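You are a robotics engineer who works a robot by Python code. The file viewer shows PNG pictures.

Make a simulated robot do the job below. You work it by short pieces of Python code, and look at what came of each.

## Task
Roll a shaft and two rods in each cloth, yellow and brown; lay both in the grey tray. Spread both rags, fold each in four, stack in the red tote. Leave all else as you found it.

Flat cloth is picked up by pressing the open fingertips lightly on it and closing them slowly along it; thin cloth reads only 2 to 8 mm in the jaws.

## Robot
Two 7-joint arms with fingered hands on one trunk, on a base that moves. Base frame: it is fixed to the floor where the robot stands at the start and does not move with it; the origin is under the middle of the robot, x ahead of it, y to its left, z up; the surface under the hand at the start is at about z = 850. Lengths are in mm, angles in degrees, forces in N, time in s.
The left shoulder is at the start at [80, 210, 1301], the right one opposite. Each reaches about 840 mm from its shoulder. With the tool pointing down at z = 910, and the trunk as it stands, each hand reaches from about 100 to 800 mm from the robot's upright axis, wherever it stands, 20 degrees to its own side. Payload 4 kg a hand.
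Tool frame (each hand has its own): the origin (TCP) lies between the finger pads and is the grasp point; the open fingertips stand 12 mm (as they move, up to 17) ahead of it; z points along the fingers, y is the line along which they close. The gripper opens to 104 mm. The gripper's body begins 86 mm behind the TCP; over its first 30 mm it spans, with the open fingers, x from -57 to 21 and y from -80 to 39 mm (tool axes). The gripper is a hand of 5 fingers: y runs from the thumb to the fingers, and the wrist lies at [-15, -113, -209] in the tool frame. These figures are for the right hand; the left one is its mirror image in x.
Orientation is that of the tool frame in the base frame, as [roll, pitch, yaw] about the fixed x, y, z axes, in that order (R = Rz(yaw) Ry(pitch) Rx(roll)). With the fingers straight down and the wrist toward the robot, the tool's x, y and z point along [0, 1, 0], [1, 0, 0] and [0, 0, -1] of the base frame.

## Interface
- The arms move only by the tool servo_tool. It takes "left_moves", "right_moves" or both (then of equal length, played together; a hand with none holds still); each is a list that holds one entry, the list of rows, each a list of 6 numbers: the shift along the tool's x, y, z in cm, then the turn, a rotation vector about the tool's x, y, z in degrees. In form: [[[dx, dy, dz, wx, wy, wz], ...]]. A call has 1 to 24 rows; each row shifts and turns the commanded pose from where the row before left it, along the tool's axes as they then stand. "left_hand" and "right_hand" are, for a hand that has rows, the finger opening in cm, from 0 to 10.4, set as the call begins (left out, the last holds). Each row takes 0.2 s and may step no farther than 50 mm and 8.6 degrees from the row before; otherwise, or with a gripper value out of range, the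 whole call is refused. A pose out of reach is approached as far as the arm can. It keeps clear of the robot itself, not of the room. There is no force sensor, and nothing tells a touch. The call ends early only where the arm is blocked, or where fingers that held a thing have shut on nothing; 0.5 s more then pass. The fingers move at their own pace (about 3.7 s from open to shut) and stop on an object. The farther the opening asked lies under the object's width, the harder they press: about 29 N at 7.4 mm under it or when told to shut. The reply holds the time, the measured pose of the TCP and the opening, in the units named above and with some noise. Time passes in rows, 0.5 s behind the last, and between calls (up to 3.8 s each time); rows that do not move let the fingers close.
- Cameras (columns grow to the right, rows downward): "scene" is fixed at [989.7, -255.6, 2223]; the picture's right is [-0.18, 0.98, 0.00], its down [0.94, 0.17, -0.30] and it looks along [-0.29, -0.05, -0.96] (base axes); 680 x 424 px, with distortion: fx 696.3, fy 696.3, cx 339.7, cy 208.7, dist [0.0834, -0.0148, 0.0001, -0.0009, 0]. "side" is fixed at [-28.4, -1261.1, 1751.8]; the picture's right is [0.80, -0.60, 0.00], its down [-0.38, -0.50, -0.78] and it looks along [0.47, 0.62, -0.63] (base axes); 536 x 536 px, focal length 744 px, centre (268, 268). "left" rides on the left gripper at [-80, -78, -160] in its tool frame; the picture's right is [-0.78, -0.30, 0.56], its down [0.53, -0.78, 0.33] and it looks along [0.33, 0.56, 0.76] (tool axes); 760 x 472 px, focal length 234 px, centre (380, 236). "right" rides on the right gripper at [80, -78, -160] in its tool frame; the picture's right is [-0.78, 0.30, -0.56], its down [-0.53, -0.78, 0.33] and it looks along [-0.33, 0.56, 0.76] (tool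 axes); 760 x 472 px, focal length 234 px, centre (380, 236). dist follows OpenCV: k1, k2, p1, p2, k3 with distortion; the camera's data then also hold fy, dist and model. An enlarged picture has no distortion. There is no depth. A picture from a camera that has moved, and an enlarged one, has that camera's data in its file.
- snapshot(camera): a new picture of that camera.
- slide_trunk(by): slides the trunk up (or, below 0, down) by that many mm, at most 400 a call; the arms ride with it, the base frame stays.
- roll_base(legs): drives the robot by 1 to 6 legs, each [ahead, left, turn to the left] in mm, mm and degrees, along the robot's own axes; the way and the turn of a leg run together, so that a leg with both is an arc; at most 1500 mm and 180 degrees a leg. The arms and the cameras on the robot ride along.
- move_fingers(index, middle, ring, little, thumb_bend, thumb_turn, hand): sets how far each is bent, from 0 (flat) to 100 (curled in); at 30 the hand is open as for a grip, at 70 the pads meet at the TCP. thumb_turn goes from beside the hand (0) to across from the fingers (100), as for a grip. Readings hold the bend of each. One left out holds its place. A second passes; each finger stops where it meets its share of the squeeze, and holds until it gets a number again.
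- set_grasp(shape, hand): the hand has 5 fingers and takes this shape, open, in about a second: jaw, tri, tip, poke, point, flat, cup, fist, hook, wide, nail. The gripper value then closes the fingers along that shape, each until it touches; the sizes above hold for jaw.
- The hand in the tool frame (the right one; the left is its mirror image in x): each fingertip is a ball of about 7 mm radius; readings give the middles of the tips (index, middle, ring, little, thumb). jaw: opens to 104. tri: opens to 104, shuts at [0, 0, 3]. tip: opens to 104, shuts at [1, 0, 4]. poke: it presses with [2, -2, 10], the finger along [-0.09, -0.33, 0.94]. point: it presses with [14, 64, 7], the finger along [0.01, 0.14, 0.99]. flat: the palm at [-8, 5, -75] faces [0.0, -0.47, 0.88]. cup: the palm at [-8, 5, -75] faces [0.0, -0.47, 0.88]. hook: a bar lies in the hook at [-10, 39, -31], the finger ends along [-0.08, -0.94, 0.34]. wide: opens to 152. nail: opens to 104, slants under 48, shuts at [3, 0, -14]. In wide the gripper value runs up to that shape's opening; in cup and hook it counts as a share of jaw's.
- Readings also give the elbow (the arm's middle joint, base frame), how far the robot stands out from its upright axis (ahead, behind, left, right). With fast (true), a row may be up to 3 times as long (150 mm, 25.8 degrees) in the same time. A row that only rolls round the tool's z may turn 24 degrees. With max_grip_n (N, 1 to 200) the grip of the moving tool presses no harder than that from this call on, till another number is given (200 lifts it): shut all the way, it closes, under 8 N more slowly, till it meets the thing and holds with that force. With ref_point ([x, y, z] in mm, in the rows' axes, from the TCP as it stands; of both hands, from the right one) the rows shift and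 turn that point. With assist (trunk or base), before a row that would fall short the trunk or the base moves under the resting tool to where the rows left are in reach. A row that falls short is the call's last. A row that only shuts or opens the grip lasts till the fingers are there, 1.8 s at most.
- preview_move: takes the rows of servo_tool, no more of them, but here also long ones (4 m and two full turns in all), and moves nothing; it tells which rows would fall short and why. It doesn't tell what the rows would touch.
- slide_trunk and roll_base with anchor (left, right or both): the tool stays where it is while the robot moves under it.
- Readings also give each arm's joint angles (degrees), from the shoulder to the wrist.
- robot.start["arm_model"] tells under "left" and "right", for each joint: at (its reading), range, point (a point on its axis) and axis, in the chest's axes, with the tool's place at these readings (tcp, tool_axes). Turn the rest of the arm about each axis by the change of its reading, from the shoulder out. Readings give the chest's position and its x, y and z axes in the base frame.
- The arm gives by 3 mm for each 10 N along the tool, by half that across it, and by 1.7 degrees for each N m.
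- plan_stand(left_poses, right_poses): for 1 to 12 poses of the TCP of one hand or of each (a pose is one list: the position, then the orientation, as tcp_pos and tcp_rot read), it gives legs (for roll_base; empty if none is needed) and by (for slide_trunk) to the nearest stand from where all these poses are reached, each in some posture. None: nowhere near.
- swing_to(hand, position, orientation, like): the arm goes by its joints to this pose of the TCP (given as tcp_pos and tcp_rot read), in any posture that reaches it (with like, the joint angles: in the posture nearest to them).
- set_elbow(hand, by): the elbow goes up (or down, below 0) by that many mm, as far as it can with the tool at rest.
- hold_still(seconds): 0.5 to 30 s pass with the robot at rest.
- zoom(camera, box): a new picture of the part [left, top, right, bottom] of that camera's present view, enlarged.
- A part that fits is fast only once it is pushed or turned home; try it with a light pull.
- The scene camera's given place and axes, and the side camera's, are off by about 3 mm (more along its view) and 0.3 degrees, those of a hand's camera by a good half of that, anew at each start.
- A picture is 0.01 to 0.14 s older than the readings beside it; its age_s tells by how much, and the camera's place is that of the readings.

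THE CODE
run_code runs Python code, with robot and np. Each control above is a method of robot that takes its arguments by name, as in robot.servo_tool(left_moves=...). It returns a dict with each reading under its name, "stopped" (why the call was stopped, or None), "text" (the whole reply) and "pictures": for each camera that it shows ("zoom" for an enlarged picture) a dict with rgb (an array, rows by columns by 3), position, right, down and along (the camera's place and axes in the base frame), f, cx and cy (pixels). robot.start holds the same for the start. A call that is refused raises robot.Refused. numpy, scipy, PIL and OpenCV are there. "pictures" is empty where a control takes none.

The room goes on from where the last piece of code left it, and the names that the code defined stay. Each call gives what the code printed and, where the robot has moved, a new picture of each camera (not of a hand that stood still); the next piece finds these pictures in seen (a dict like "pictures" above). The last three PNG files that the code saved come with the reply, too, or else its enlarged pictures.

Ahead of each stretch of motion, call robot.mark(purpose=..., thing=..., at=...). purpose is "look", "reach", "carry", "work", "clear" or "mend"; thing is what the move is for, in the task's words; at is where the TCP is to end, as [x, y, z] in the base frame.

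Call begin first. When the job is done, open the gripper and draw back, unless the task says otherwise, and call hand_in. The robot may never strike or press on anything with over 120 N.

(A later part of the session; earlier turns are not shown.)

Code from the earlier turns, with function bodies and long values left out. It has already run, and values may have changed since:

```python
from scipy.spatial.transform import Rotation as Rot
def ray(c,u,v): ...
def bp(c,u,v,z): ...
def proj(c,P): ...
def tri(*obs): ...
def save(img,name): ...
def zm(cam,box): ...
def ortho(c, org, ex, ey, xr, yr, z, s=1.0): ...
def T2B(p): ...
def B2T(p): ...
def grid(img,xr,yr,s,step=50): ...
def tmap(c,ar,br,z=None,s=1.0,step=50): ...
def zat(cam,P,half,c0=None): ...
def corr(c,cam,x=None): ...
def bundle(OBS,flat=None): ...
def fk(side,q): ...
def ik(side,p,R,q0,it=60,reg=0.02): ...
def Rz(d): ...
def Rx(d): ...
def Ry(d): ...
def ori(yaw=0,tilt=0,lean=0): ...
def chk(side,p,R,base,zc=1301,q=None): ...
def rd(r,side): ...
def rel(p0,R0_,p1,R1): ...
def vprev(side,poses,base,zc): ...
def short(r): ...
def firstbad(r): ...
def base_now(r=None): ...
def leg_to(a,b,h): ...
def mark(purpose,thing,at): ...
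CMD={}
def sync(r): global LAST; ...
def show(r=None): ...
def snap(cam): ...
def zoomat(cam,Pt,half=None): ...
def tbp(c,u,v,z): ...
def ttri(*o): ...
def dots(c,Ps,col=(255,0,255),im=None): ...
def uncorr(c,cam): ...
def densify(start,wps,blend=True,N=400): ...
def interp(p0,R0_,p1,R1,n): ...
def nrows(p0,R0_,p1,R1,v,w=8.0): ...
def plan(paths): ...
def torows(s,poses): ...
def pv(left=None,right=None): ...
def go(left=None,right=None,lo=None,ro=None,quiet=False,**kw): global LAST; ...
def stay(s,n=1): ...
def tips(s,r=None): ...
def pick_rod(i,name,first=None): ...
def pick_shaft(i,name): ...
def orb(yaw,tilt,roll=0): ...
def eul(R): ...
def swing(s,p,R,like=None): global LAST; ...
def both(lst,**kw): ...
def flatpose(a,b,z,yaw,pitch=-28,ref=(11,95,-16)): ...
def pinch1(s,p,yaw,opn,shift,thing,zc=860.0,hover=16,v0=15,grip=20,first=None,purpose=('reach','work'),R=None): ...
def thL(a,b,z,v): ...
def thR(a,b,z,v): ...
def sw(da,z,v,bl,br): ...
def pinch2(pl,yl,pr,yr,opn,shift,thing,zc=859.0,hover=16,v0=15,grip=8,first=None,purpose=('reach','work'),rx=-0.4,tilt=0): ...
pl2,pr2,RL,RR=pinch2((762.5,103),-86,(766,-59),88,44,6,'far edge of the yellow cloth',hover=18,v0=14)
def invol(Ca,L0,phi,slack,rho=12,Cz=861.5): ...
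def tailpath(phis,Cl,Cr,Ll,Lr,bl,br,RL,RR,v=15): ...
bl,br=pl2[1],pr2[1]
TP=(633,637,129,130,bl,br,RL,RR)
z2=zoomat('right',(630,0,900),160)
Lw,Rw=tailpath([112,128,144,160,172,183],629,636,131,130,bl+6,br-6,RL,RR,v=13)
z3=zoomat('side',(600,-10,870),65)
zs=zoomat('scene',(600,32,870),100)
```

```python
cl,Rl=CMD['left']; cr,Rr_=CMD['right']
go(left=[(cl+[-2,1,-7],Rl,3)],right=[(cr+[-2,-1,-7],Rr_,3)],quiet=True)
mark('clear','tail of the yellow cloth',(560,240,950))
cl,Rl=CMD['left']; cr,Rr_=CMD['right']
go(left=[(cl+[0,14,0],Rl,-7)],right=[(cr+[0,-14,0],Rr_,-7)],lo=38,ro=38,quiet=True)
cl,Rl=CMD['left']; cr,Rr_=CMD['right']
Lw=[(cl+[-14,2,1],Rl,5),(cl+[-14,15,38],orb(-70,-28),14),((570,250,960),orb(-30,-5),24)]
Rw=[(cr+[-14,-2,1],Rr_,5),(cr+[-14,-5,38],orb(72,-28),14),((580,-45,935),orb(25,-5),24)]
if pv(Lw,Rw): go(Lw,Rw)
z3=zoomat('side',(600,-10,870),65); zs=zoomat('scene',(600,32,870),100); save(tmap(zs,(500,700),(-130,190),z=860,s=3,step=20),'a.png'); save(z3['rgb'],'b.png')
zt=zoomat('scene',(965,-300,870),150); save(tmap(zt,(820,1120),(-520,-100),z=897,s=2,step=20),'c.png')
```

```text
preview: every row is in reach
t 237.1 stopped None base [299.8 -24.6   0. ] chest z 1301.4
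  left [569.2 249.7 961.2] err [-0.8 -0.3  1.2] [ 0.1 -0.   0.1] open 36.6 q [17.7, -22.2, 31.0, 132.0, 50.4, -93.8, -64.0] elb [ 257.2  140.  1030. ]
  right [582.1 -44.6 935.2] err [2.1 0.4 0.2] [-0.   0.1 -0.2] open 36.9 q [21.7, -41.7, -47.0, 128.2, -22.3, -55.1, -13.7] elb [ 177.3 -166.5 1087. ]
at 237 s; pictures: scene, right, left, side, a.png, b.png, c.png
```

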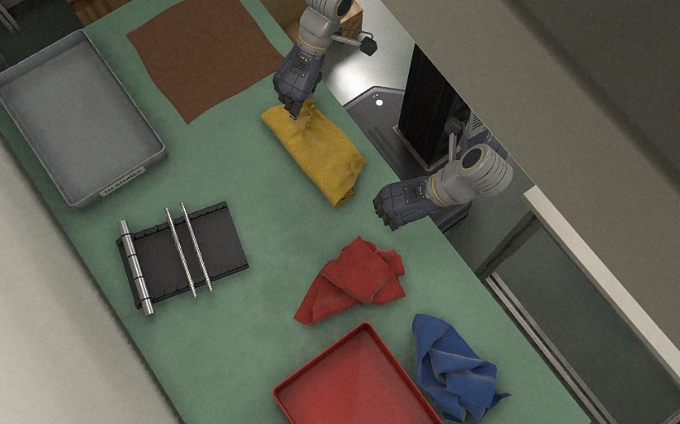

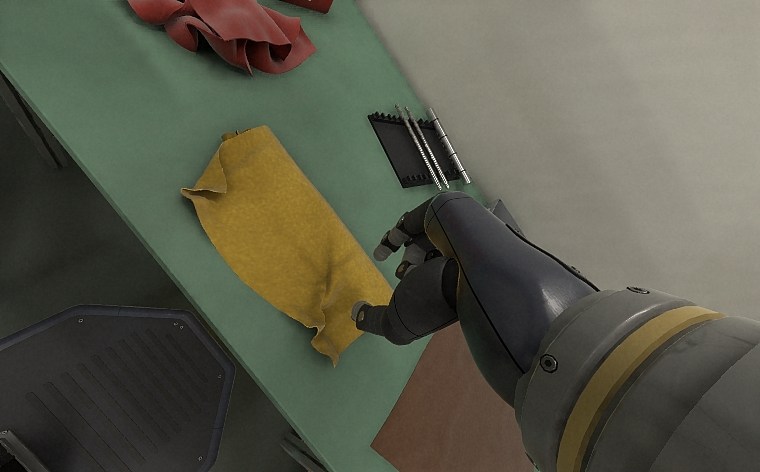

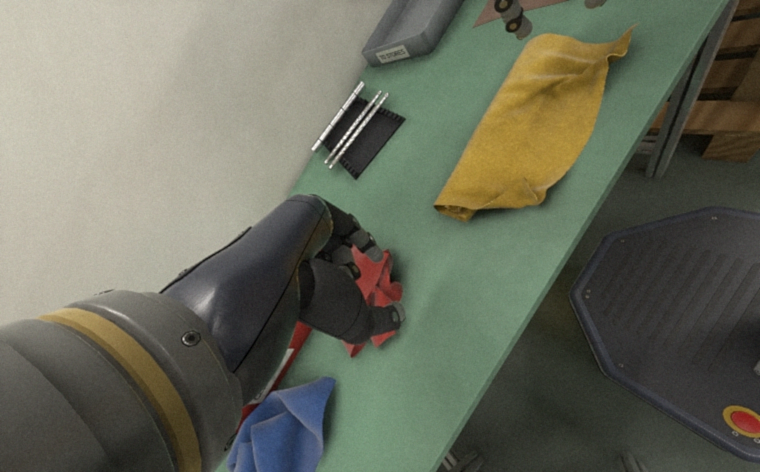

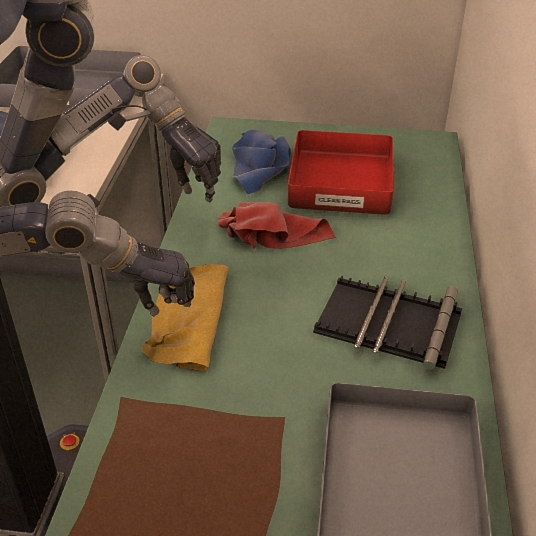

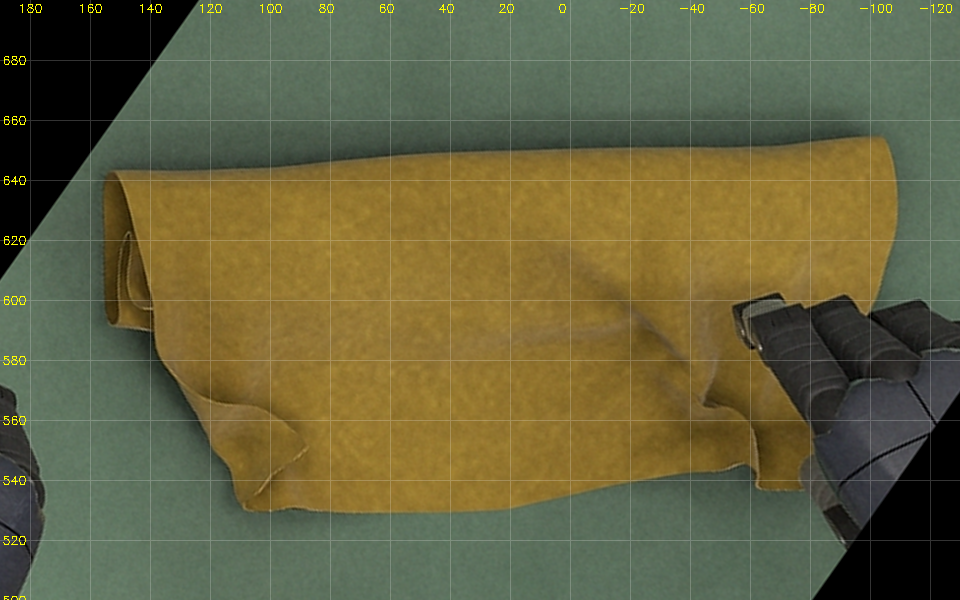

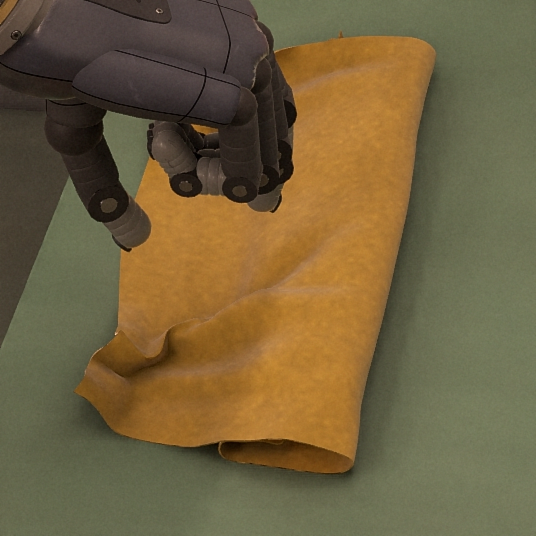

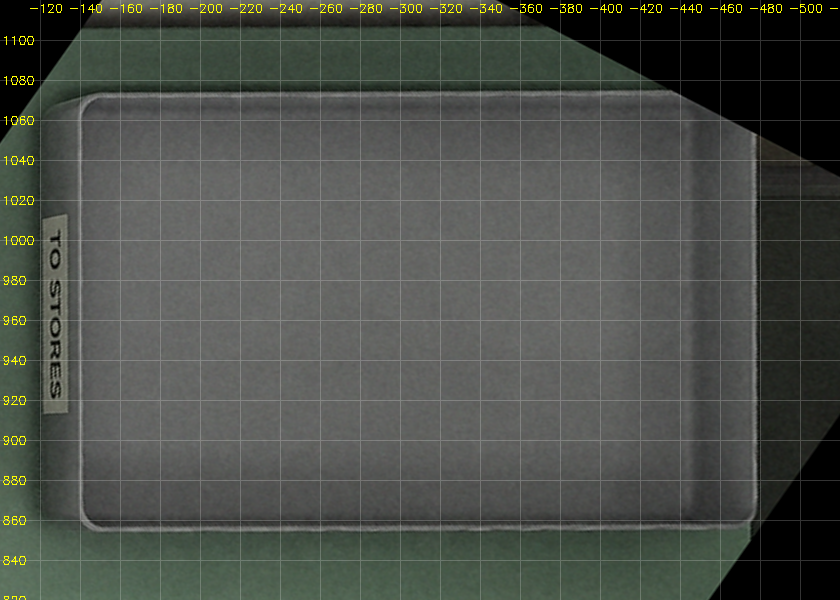

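```python
mark('reach','yellow roll',(620,32,863))
r=robot.set_grasp(shape='jaw',hand='right'); LAST=r
RG=ori(2.3)
W=[((617,25,905),ori(6),14),((620.5,32,885),RG,10),((620.5,32,868),RG,6),((620.5,32,862.5),RG,3)]
if pv(right=W+[((620,32,960),RG),((1045,-308,940),ori(0,-8)),((1002,-308,866),ori(0,-8))]):
    go(right=W,ro=62)
    go(right=stay('right',8),ro=0,max_grip_n=24); print(LAST['right_fingertips'])
    z1=zoomat('left',(615,50,865),110); z2=zoomat('right',(615,70,865),130); z3=zoomat('side',(610,-10,870),65)
```

```text
preview: every row is in reach
t 242.6 stopped None base [299.8 -24.6   0. ] chest z 1301.0
  left [569.6 250.1 960.8] err [-0.4  0.1  0.8] [0.  0.  0.2] open 36.6 q [17.7, -22.1, 31.1, 132.0, 50.4, -93.9, -63.9] elb [ 257.2  140.  1030. ]
  right [621.9  32.6 862.8] err [1.4 0.6 0.3] [-0.1 -0.1  0.2] open 61.5 q [40.3, -23.8, -81.6, 99.2, -46.6, -65.4, 40.0] elb [ 269.9 -165.7 1028. ]
t 246.9 stopped None base [299.8 -24.6   0. ] chest z 1301.1
  left [569. 250. 961.] err [-1. -0.  1.] [-0.  -0.1  0.2] open 36.6 q [17.7, -22.1, 31.1, 132.0, 50.4, -93.9, -63.9] elb [ 257.2  140.  1030. ]
  right [622.   33.1 868. ] err [1.5 1.1 5.5] [ 0.  -0.2  0.4] open 5.7 q [40.8, -23.9, -82.1, 99.9, -46.3, -65.9, 39.2] elb [ 270.7 -165.  1028. ]
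[[6.1, 6.5, 3.8], [-10.8, 5.1, 5.4], [-26.8, 6.1, 0.5], [-42.6, 1.7, -11.7], [1.9, -21.8, 2.9]]
at 247 s; pictures: scene, right, side, 454_zoom.png, 456_zoom.png, 458_zoom.png
```

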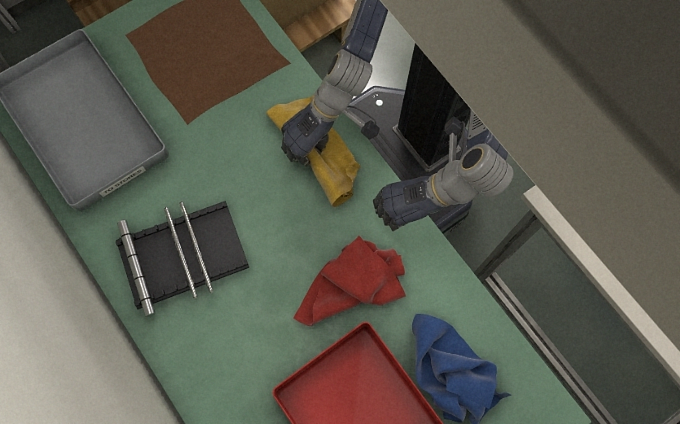

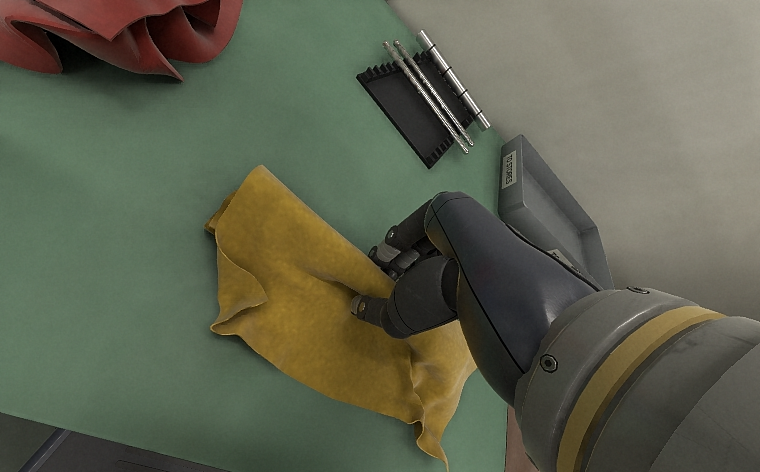

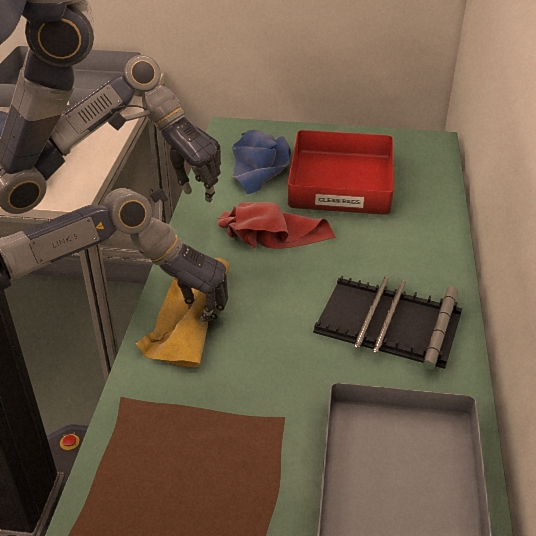

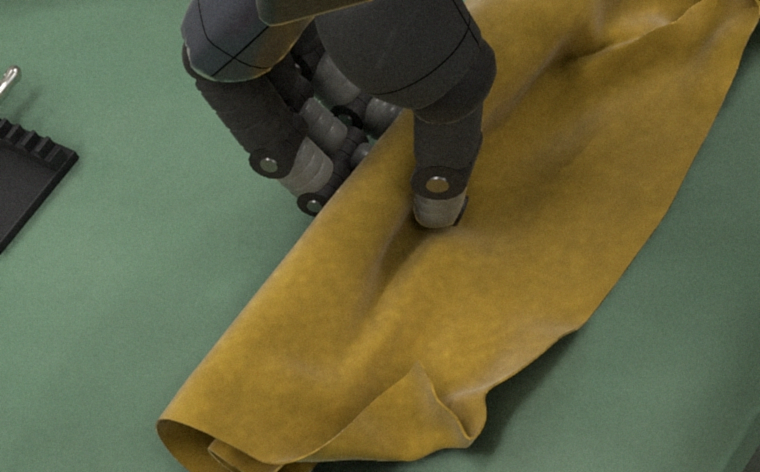

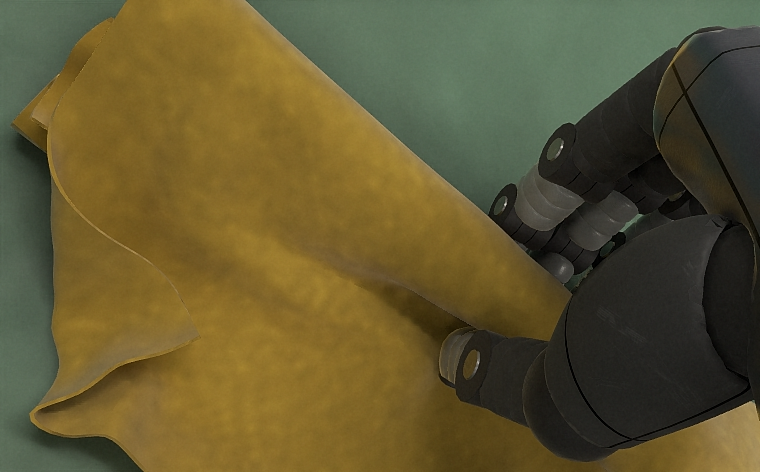

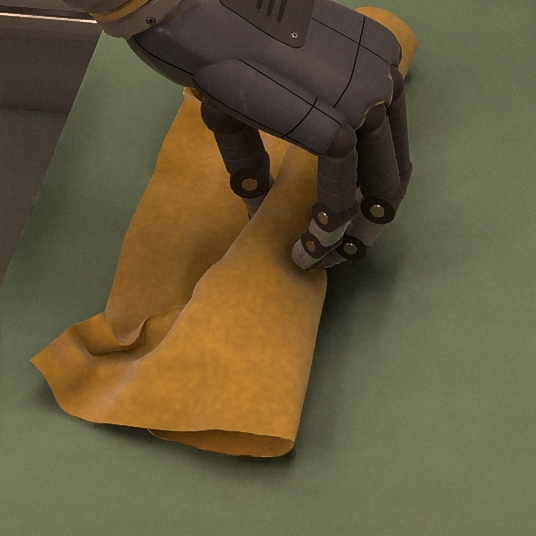

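```python
z1=zoomat('left',(600,140,860),64); zs=zoomat('scene',(600,32,870),100); save(tmap(zs,(500,700),(-130,190),z=862,s=3,step=20),'a.png'); save(z1['rgb'],'b.png'); print(tips('right'))
```

```text
[[628.2  39.5 864.2]
 [627.6  22.6 862.6]
 [629.4   6.6 867.5]
 [625.7  -9.4 879.7]
 [600.1  34.  865. ]]
at 252 s; pictures: a.png, b.png
```

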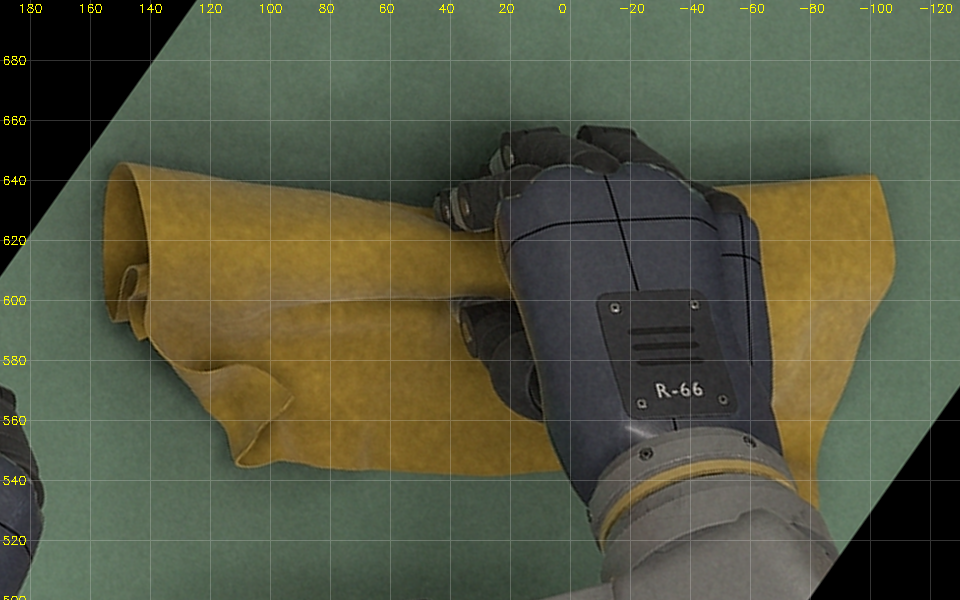

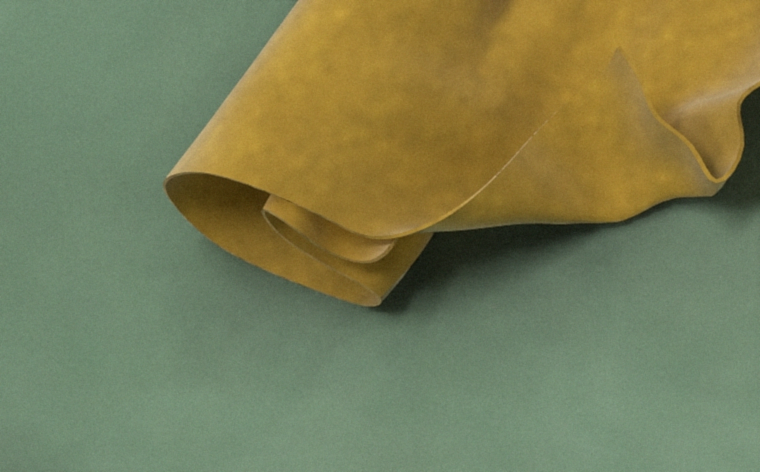

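```python
mark('carry','yellow roll to the grey tray',(1002,-308,868))
c,Rc=CMD['right']
go(right=[(c+[0,0,14],Rc,3),(c+[0,0,34],Rc,5)]); print(LAST['right_fingertips'])
z1=zoomat('left',(605,70,880),110); z2=zoomat('right',(615,70,890),150); z3=zoomat('side',(605,-10,880),65)
```

```text
t 254.0 stopped None base [299.8 -24.6   0. ] chest z 1301.0
  left [569.9 250.2 960.9] err [-0.1  0.2  0.9] [0.  0.  0.2] open 36.6 q [17.7, -22.1, 31.1, 132.0, 50.4, -93.9, -63.9] elb [ 257.2  140.  1030. ]
  right [622.1  32.  895.6] err [ 1.6  0.  -0.9] [-0.1 -0.   0.2] open 0.0 q [43.5, -24.8, -86.4, 104.0, -46.7, -70.7, 36.4] elb [ 272.2 -158.  1029. ]
[[4.9, 6.1, 4.8], [-8.6, 2.6, 6.3], [-27.3, 4.3, -1.1], [-43.0, 3.1, -11.6], [3.2, -21.8, 3.5]]
at 255 s; pictures: scene, right, side, 466_zoom.png, 468_zoom.png, 470_zoom.png
```

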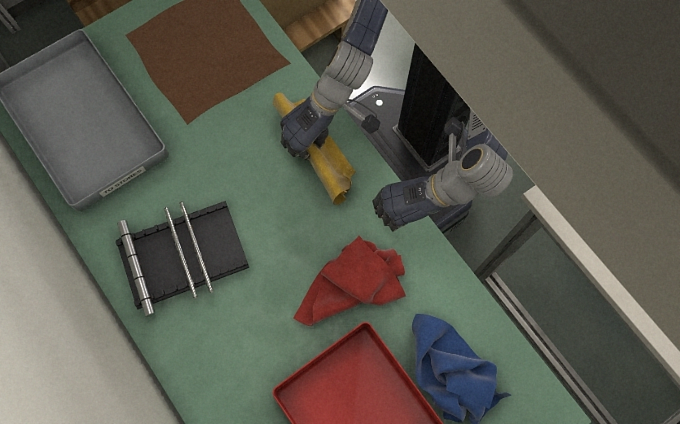

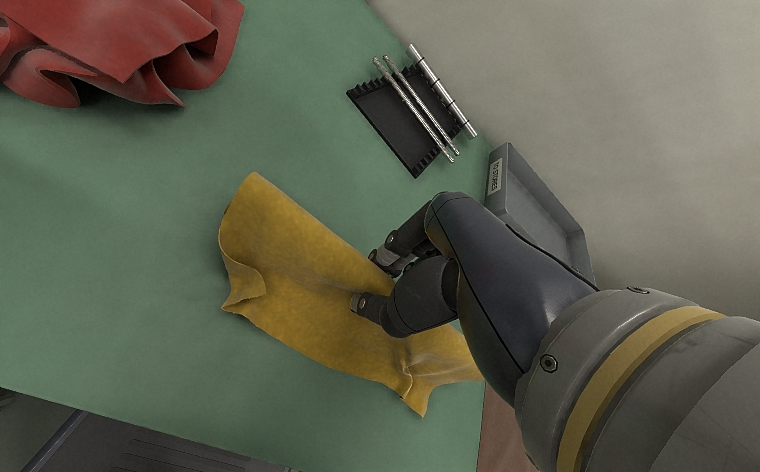

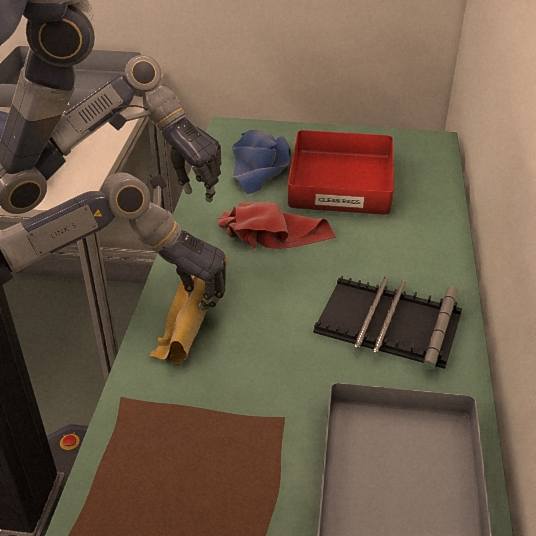

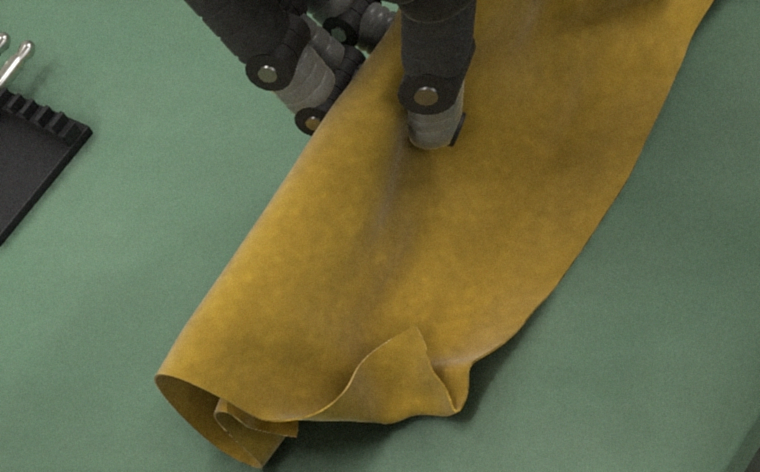

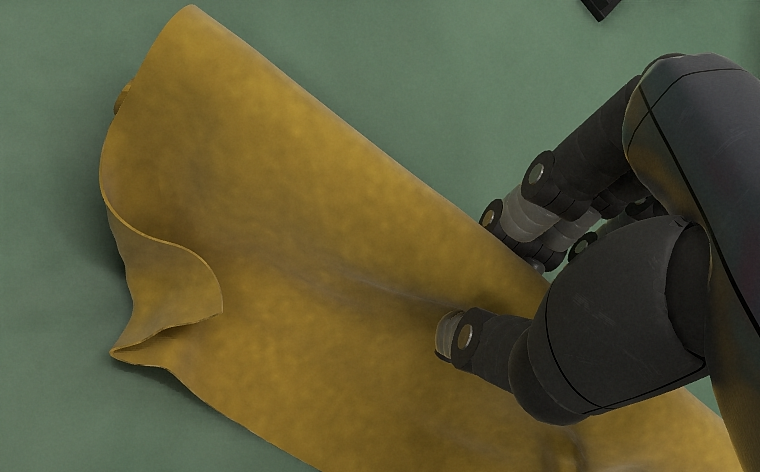

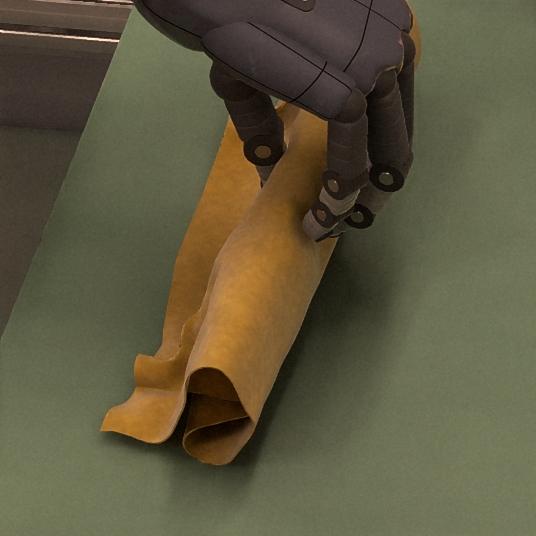

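```python
c,Rc=CMD['right']
go(right=[(c+[8,-4,25],Rc,7),(c+[28,-14,56],Rc,10)]); print(LAST['right_fingertips'])
z1=zoomat('left',(640,50,930),130); z3=zoomat('side',(640,-20,930),75); zs=zoomat('scene',(640,15,940),105)
```

```text
t 259.6 stopped None base [299.8 -24.6   0. ] chest z 1301.4
  left [570.2 250.2 960.7] err [0.2 0.2 0.7] [0.  0.  0.2] open 36.6 q [17.7, -22.1, 31.1, 131.9, 50.4, -93.8, -63.9] elb [ 257.2  140.  1030. ]
  right [650.5  18.  952.1] err [ 2.   0.  -0.4] [-0.1 -0.1  0.2] open 0.0 q [60.1, -27.0, -99.5, 110.1, -44.8, -78.4, 24.8] elb [ 293.8 -125.7 1033. ]
[[5.5, 7.4, 6.0], [-9.7, 1.2, 4.4], [-27.3, 4.3, -1.1], [-43.0, 3.1, -11.6], [2.9, -21.0, 4.8]]
at 260 s; pictures: scene, right, side, 474_zoom.png, 476_zoom.png, 478_zoom.png
```

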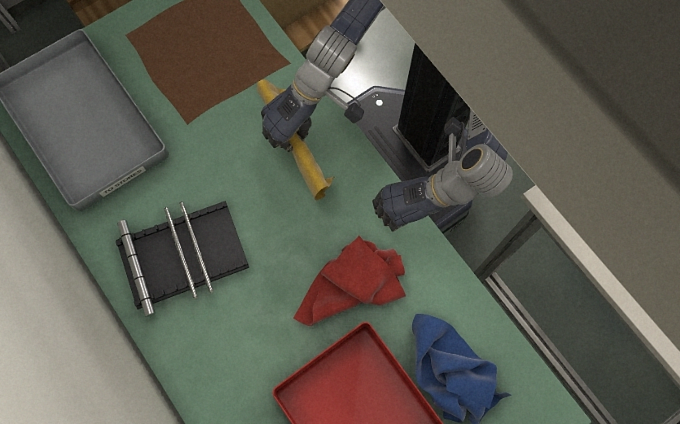

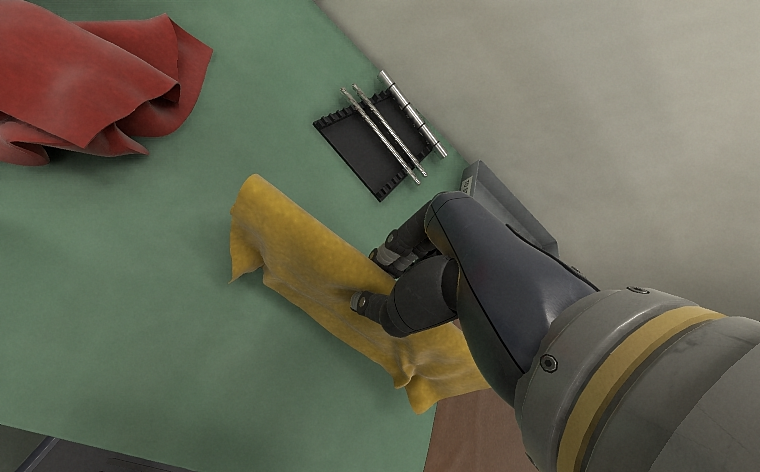

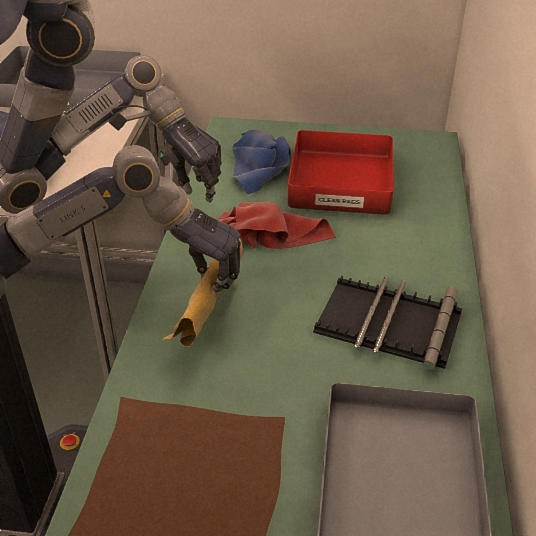

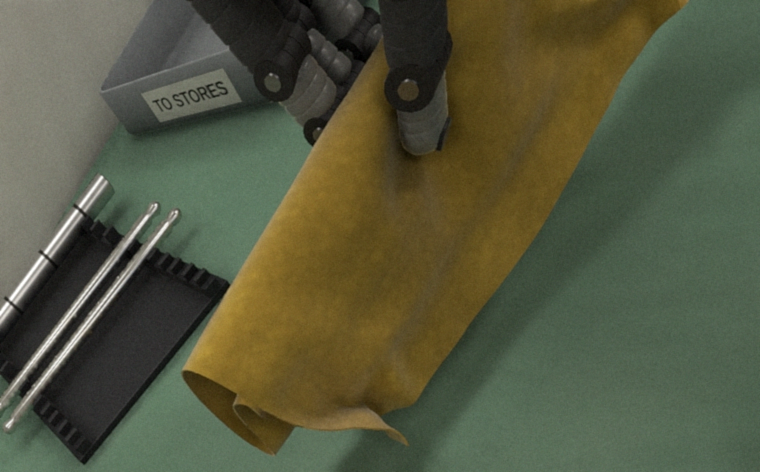

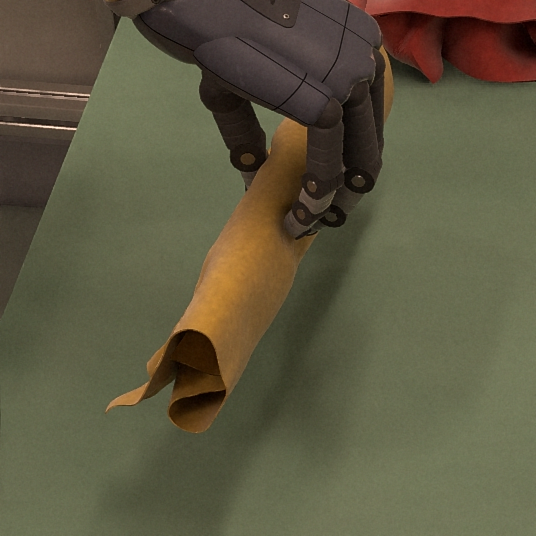

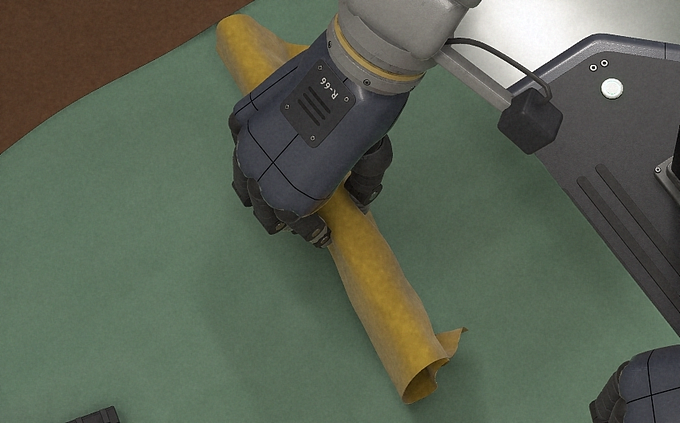

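```python
z2=zoomat('right',(640,60,930),170); p,R=rd(LAST,'right')
for n,o in {'L top':[(z1,184,371),(zs,402,398)],'L corner':[(z1,407,446),(zs,467,329)],'L bottom':[(z1,275,453),(zs,434,388)],'R corner':[(z3,106,410),(snap('right'),418,414)],'R top':[(z3,192,330),(zs,228,17)]}.items():
    q,e=ttri(*o); print(n,q,q-p,e)
save(z2['rgb'],'a.png')
for uv in[(195,432),(190,330),(225,392)]:
    o,d=ray(z3,*uv); o=B2T(o); d=B2T(d); print(uv,o+d*(-112-o[1])/d[1]-p)
```

```text
L top [677.6 133.4 946.8] [ 27.1 115.4  -5.3] [5.1 5.1]
L corner [609.5 108.  886.2] [-41.   90.  -65.9] [0.8 0.8]
L bottom [652.  132.9 904.3] [  1.5 114.9 -47.8] [0.5 0.5]
R corner [580.5 -99.  907.2] [ -70.  -117.   -44.9] [0.3 0.3]
R top [ 629.3 -116.2  977.9] [ -21.2 -134.2   25.8] [0.9 0.9]
(195, 432) [ -26.3 -130.   -40.1]
(190, 330) [ -24.2 -130.    21.8]
(225, 392) [ -11.1 -130.   -13.5]
at 260 s; pictures: a.png
```

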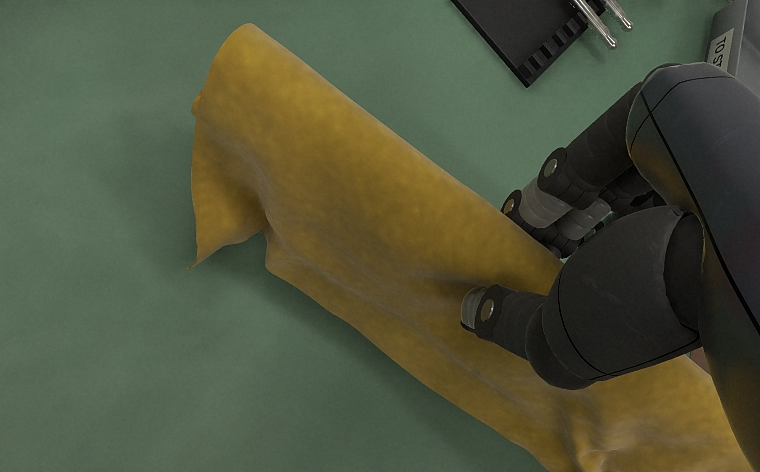

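```python
RT=ori(8.5,-6)
W=[((720,-70,975),ori(4,-2),22),((880,-250,982),ori(8,-5),26),((1010,-300,972),RT,20),((1052,-300,935),RT,12),((1054,-300,924),RT,6)]
W2=[((1050,-300,913),RT,5),((1012,-300,899),RT,7),((1003,-300,886),RT,5),((997,-300,873),RT,4)]
if pv(right=W+W2): go(right=W)
print(LAST['right_fingertips'])
z2=zoomat('right',(1030,-250,880),190); z3=zoomat('side',(1030,-340,890),85); zs=zoomat('scene',(1000,-300,890),120)
```

```text
preview: right hand would fall short: row 2, 3, 4, 5, 6, 7, 8, 9 (row 2: joint 1 at its end (1 is at the shoulder); short by 142.0 mm and 3.0 degrees; another posture of the arm reaches the last pose; with assist the robot looks for a place from which the rows are in reach)
[[5.5, 7.4, 6.0], [-9.7, 1.2, 4.4], [-27.3, 4.3, -1.1], [-43.0, 3.1, -11.6], [2.9, -21.0, 4.8]]
at 260 s; pictures: scene, side, 485_zoom.png, 487_zoom.png, 489_zoom.png
```

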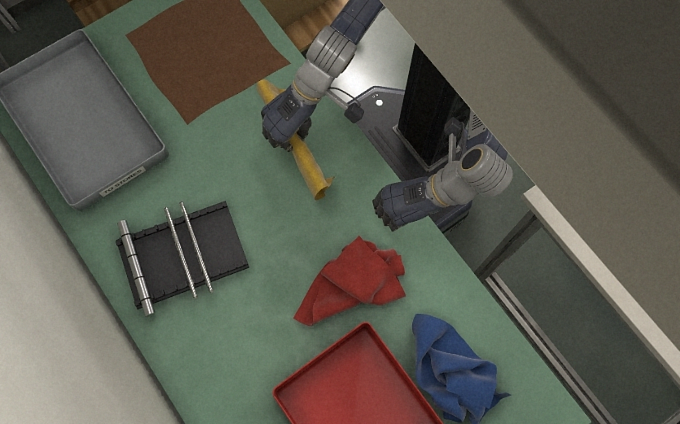

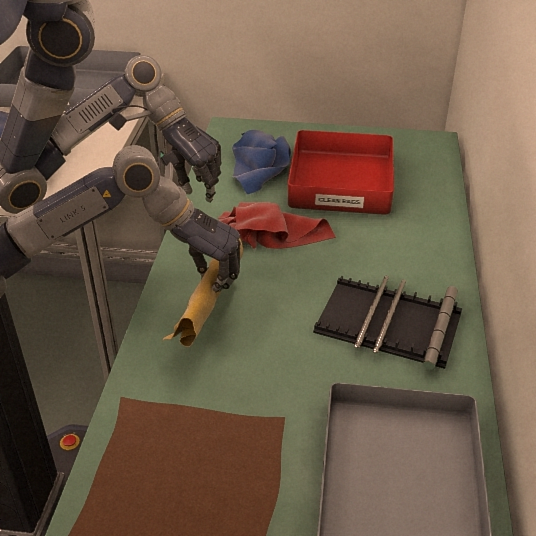

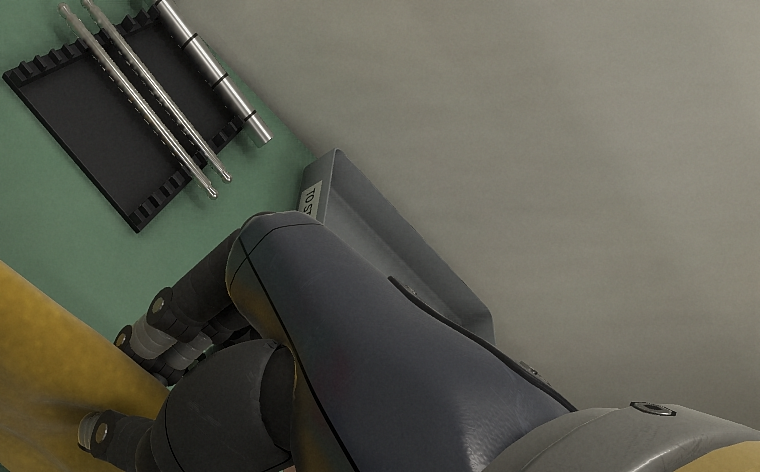

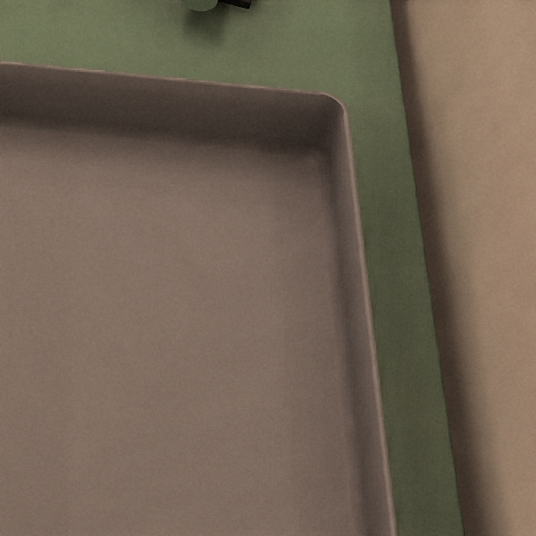

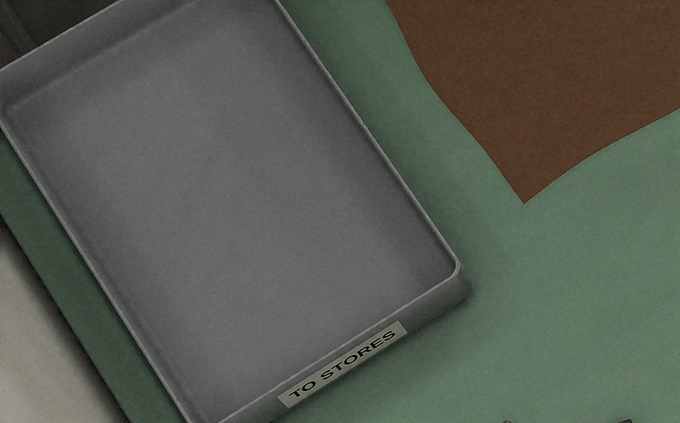

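```python
tailW=[((1010,-300,972),RT,20),((1052,-300,935),RT,12),((1054,-300,924),RT,6)]
cands={'right first':[((640,-120,955),ori(4,-2),22),((660,-260,960),ori(8,-4),24),((800,-300,975),RT,26)],
'ahead first':[((790,0,965),ori(4,-2),22),((900,-130,978),ori(8,-4),24)],
'right back':[((600,-150,950),ori(8,-6),22),((640,-300,955),ori(8,-6),24),((800,-300,975),RT,26)]}
for k,W in cands.items():
    print(k,end=' '); pv(right=W+tailW+W2)
```

```text
right first preview: every row is in reach
ahead first preview: right hand would fall short: row 2, 3, 4, 5, 6, 7, 8, 9 (row 2: joint 1 at its end (1 is at the shoulder); short by 102.0 mm and 2.0 degrees; another posture of the arm reaches the last pose; with assist the robot looks for a place from which the rows are in reach)
right back preview: every row is in reach
at 260 s; pictures: scene, side
```

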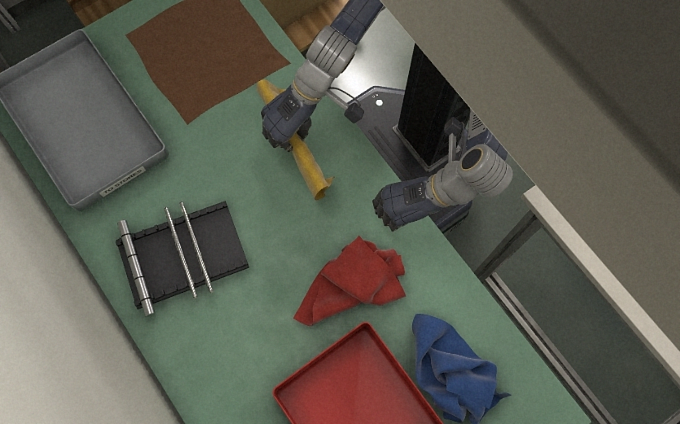

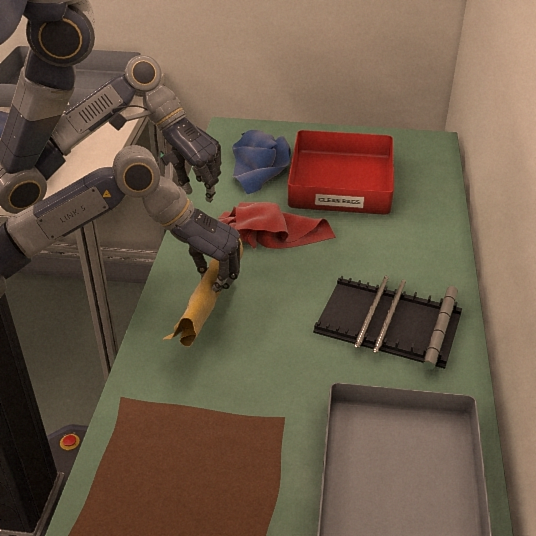

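```python
def curve(s,wps,n):
    "smooth B-spline-like path from the present pose over control points; n rows with gentle start and end"
    P=np.array([CMD[s][0]]+[w[0] for w in wps],float); Rs=[CMD[s][1]]+[w[1] for w in wps]
    V=np.array([Rot.from_matrix(Rs[0].T@R).as_rotvec() for R in Rs]); X=np.c_[P,V*150]
    for _ in range(4):
        if len(X)>2: X=np.vstack([X[:1],np.stack([.75*X[:-1]+.25*X[1:],.25*X[:-1]+.75*X[1:]],1).reshape(-1,6)[1:-1],X[-1:]])
    d=np.r_[0,np.cumsum(np.linalg.norm(np.diff(X,axis=0),axis=1)+1e-9)]
    u=np.arange(1,n+1)/n; u=0.45*u+0.55*(3*u**2-2*u**3)
    Y=np.stack([np.interp(u*d[-1],d,X[:,k]) for k in range(6)],1)
    return [(y[:3],Rs[0]@Rot.from_rotvec(y[3:]/150).as_matrix(),-1) for y in Y]
W=curve('right',[((640,-150,955),ori(5,-2)),((690,-300,965),ori(8,-5)),((860,-300,982),RT),((1040,-300,975),RT),((1054,-300,924),RT)],24)
print(np.array([w[0] for w in W])[::2])
if pv(right=W): go(right=W)
print(LAST['right_fingertips'])
z2=zoomat('right',(1030,-250,880),190); z3=zoomat('side',(1030,-340,890),85); zs=zoomat('scene',(1000,-300,890),120)
```

```text
[[ 647.7    3.   952.7]
 [ 645.7  -37.5  953.3]
 [ 644.1  -90.1  954.3]
 [ 647.8 -151.8  956.1]
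 [ 662.9 -218.4  959.6]
 [ 700.9 -278.4  965.4]
 [ 769.9 -300.   973. ]
 [ 842.3 -300.   978.3]
 [ 910.9 -300.   979.5]
 [ 972.9 -300.   977.2]
 [1024.5 -300.   967.7]
 [1050.  -300.   938.5]]
preview: every row is in reach
t 265.6 stopped None base [299.8 -24.6   0. ] chest z 1301.1
  left [570.6 248.8 961. ] err [ 0.6 -1.2  1. ] [0.  0.  0.2] open 36.6 q [17.9, -22.4, 31.2, 132.1, 50.8, -93.9, -64.2] elb [ 256.5  139.3 1030. ]
  right [1056.1 -300.2  922.9] err [ 2.1 -0.2 -1.1] [-0.   0.1  0.1] open 0.0 q [14.5, 62.0, -18.9, 21.2, 33.5, -41.4, -24.7] elb [ 623.8 -300.1 1144. ]
[[5.5, 7.4, 6.0], [-9.7, 1.2, 4.4], [-27.3, 4.3, -1.1], [-43.0, 3.1, -11.6], [2.9, -21.0, 4.8]]
at 266 s; pictures: scene, right, side, 498_zoom.png, 500_zoom.png, 502_zoom.png
```

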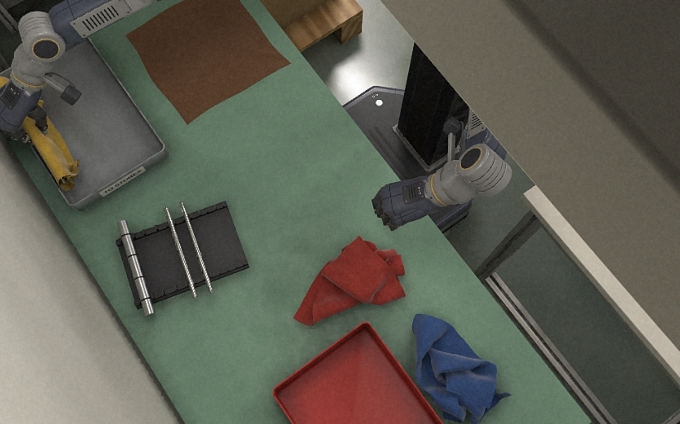

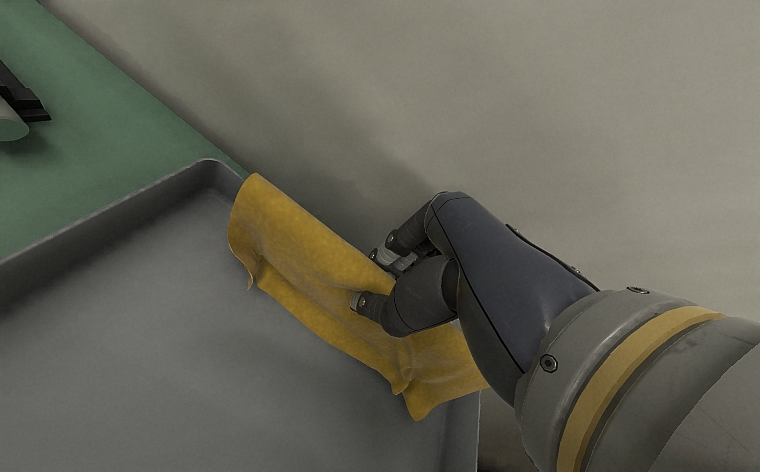

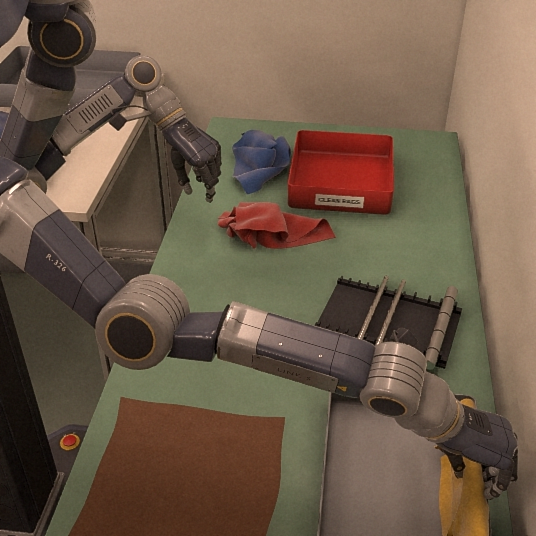

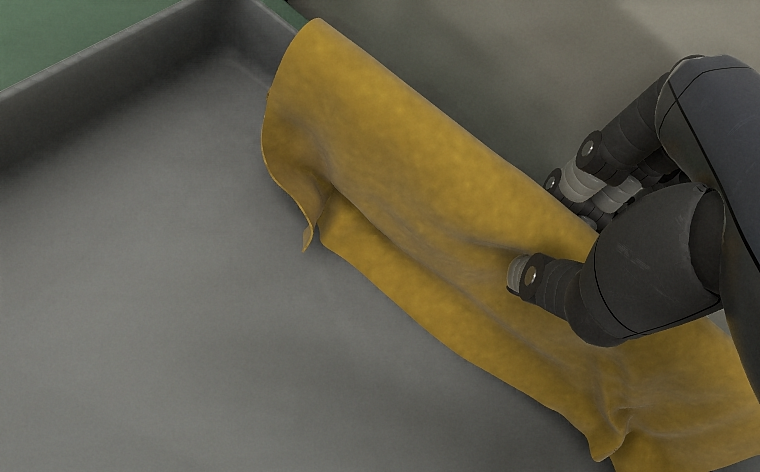

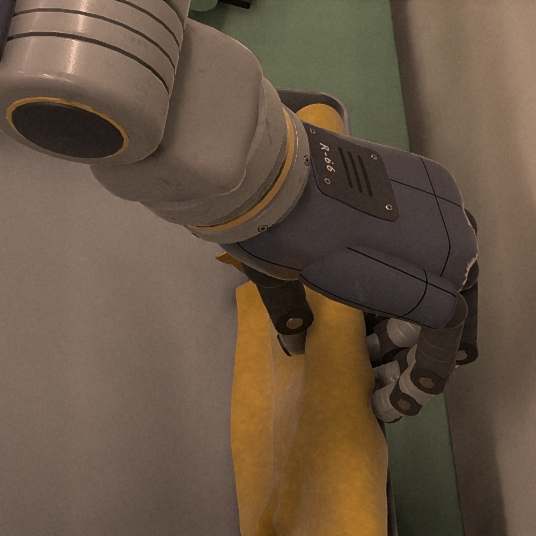

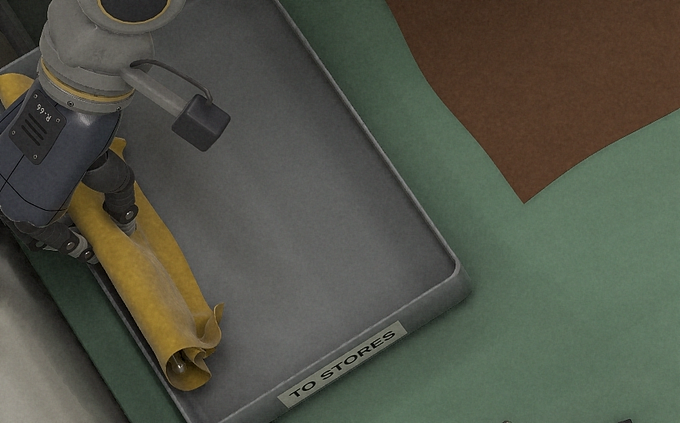

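```python
go(right=[((1044,-300,918),RT,5),((1010,-300,913),RT,6)])
z2=zoomat('right',(1000,-250,880),190); z3=zoomat('side',(1000,-340,890),85); zs=zoomat('scene',(1000,-230,890),60)
```

```text
t 268.5 stopped None base [299.8 -24.6   0. ] chest z 1301.1
  left [570.6 248.8 961. ] err [ 0.6 -1.2  1. ] [0.  0.  0.2] open 36.6 q [17.9, -22.4, 31.2, 132.1, 50.7, -93.9, -64.1] elb [ 256.5  139.3 1030. ]
  right [1011.1 -299.9  912.9] err [ 1.1  0.1 -0.1] [-0.   0.1  0.1] open 0.0 q [19.7, 49.3, -20.6, 42.7, 28.5, -48.7, -19.3] elb [ 578.4 -309.3 1091. ]
at 269 s; pictures: scene, right, side, 506_zoom.png, 508_zoom.png, 510_zoom.png
```

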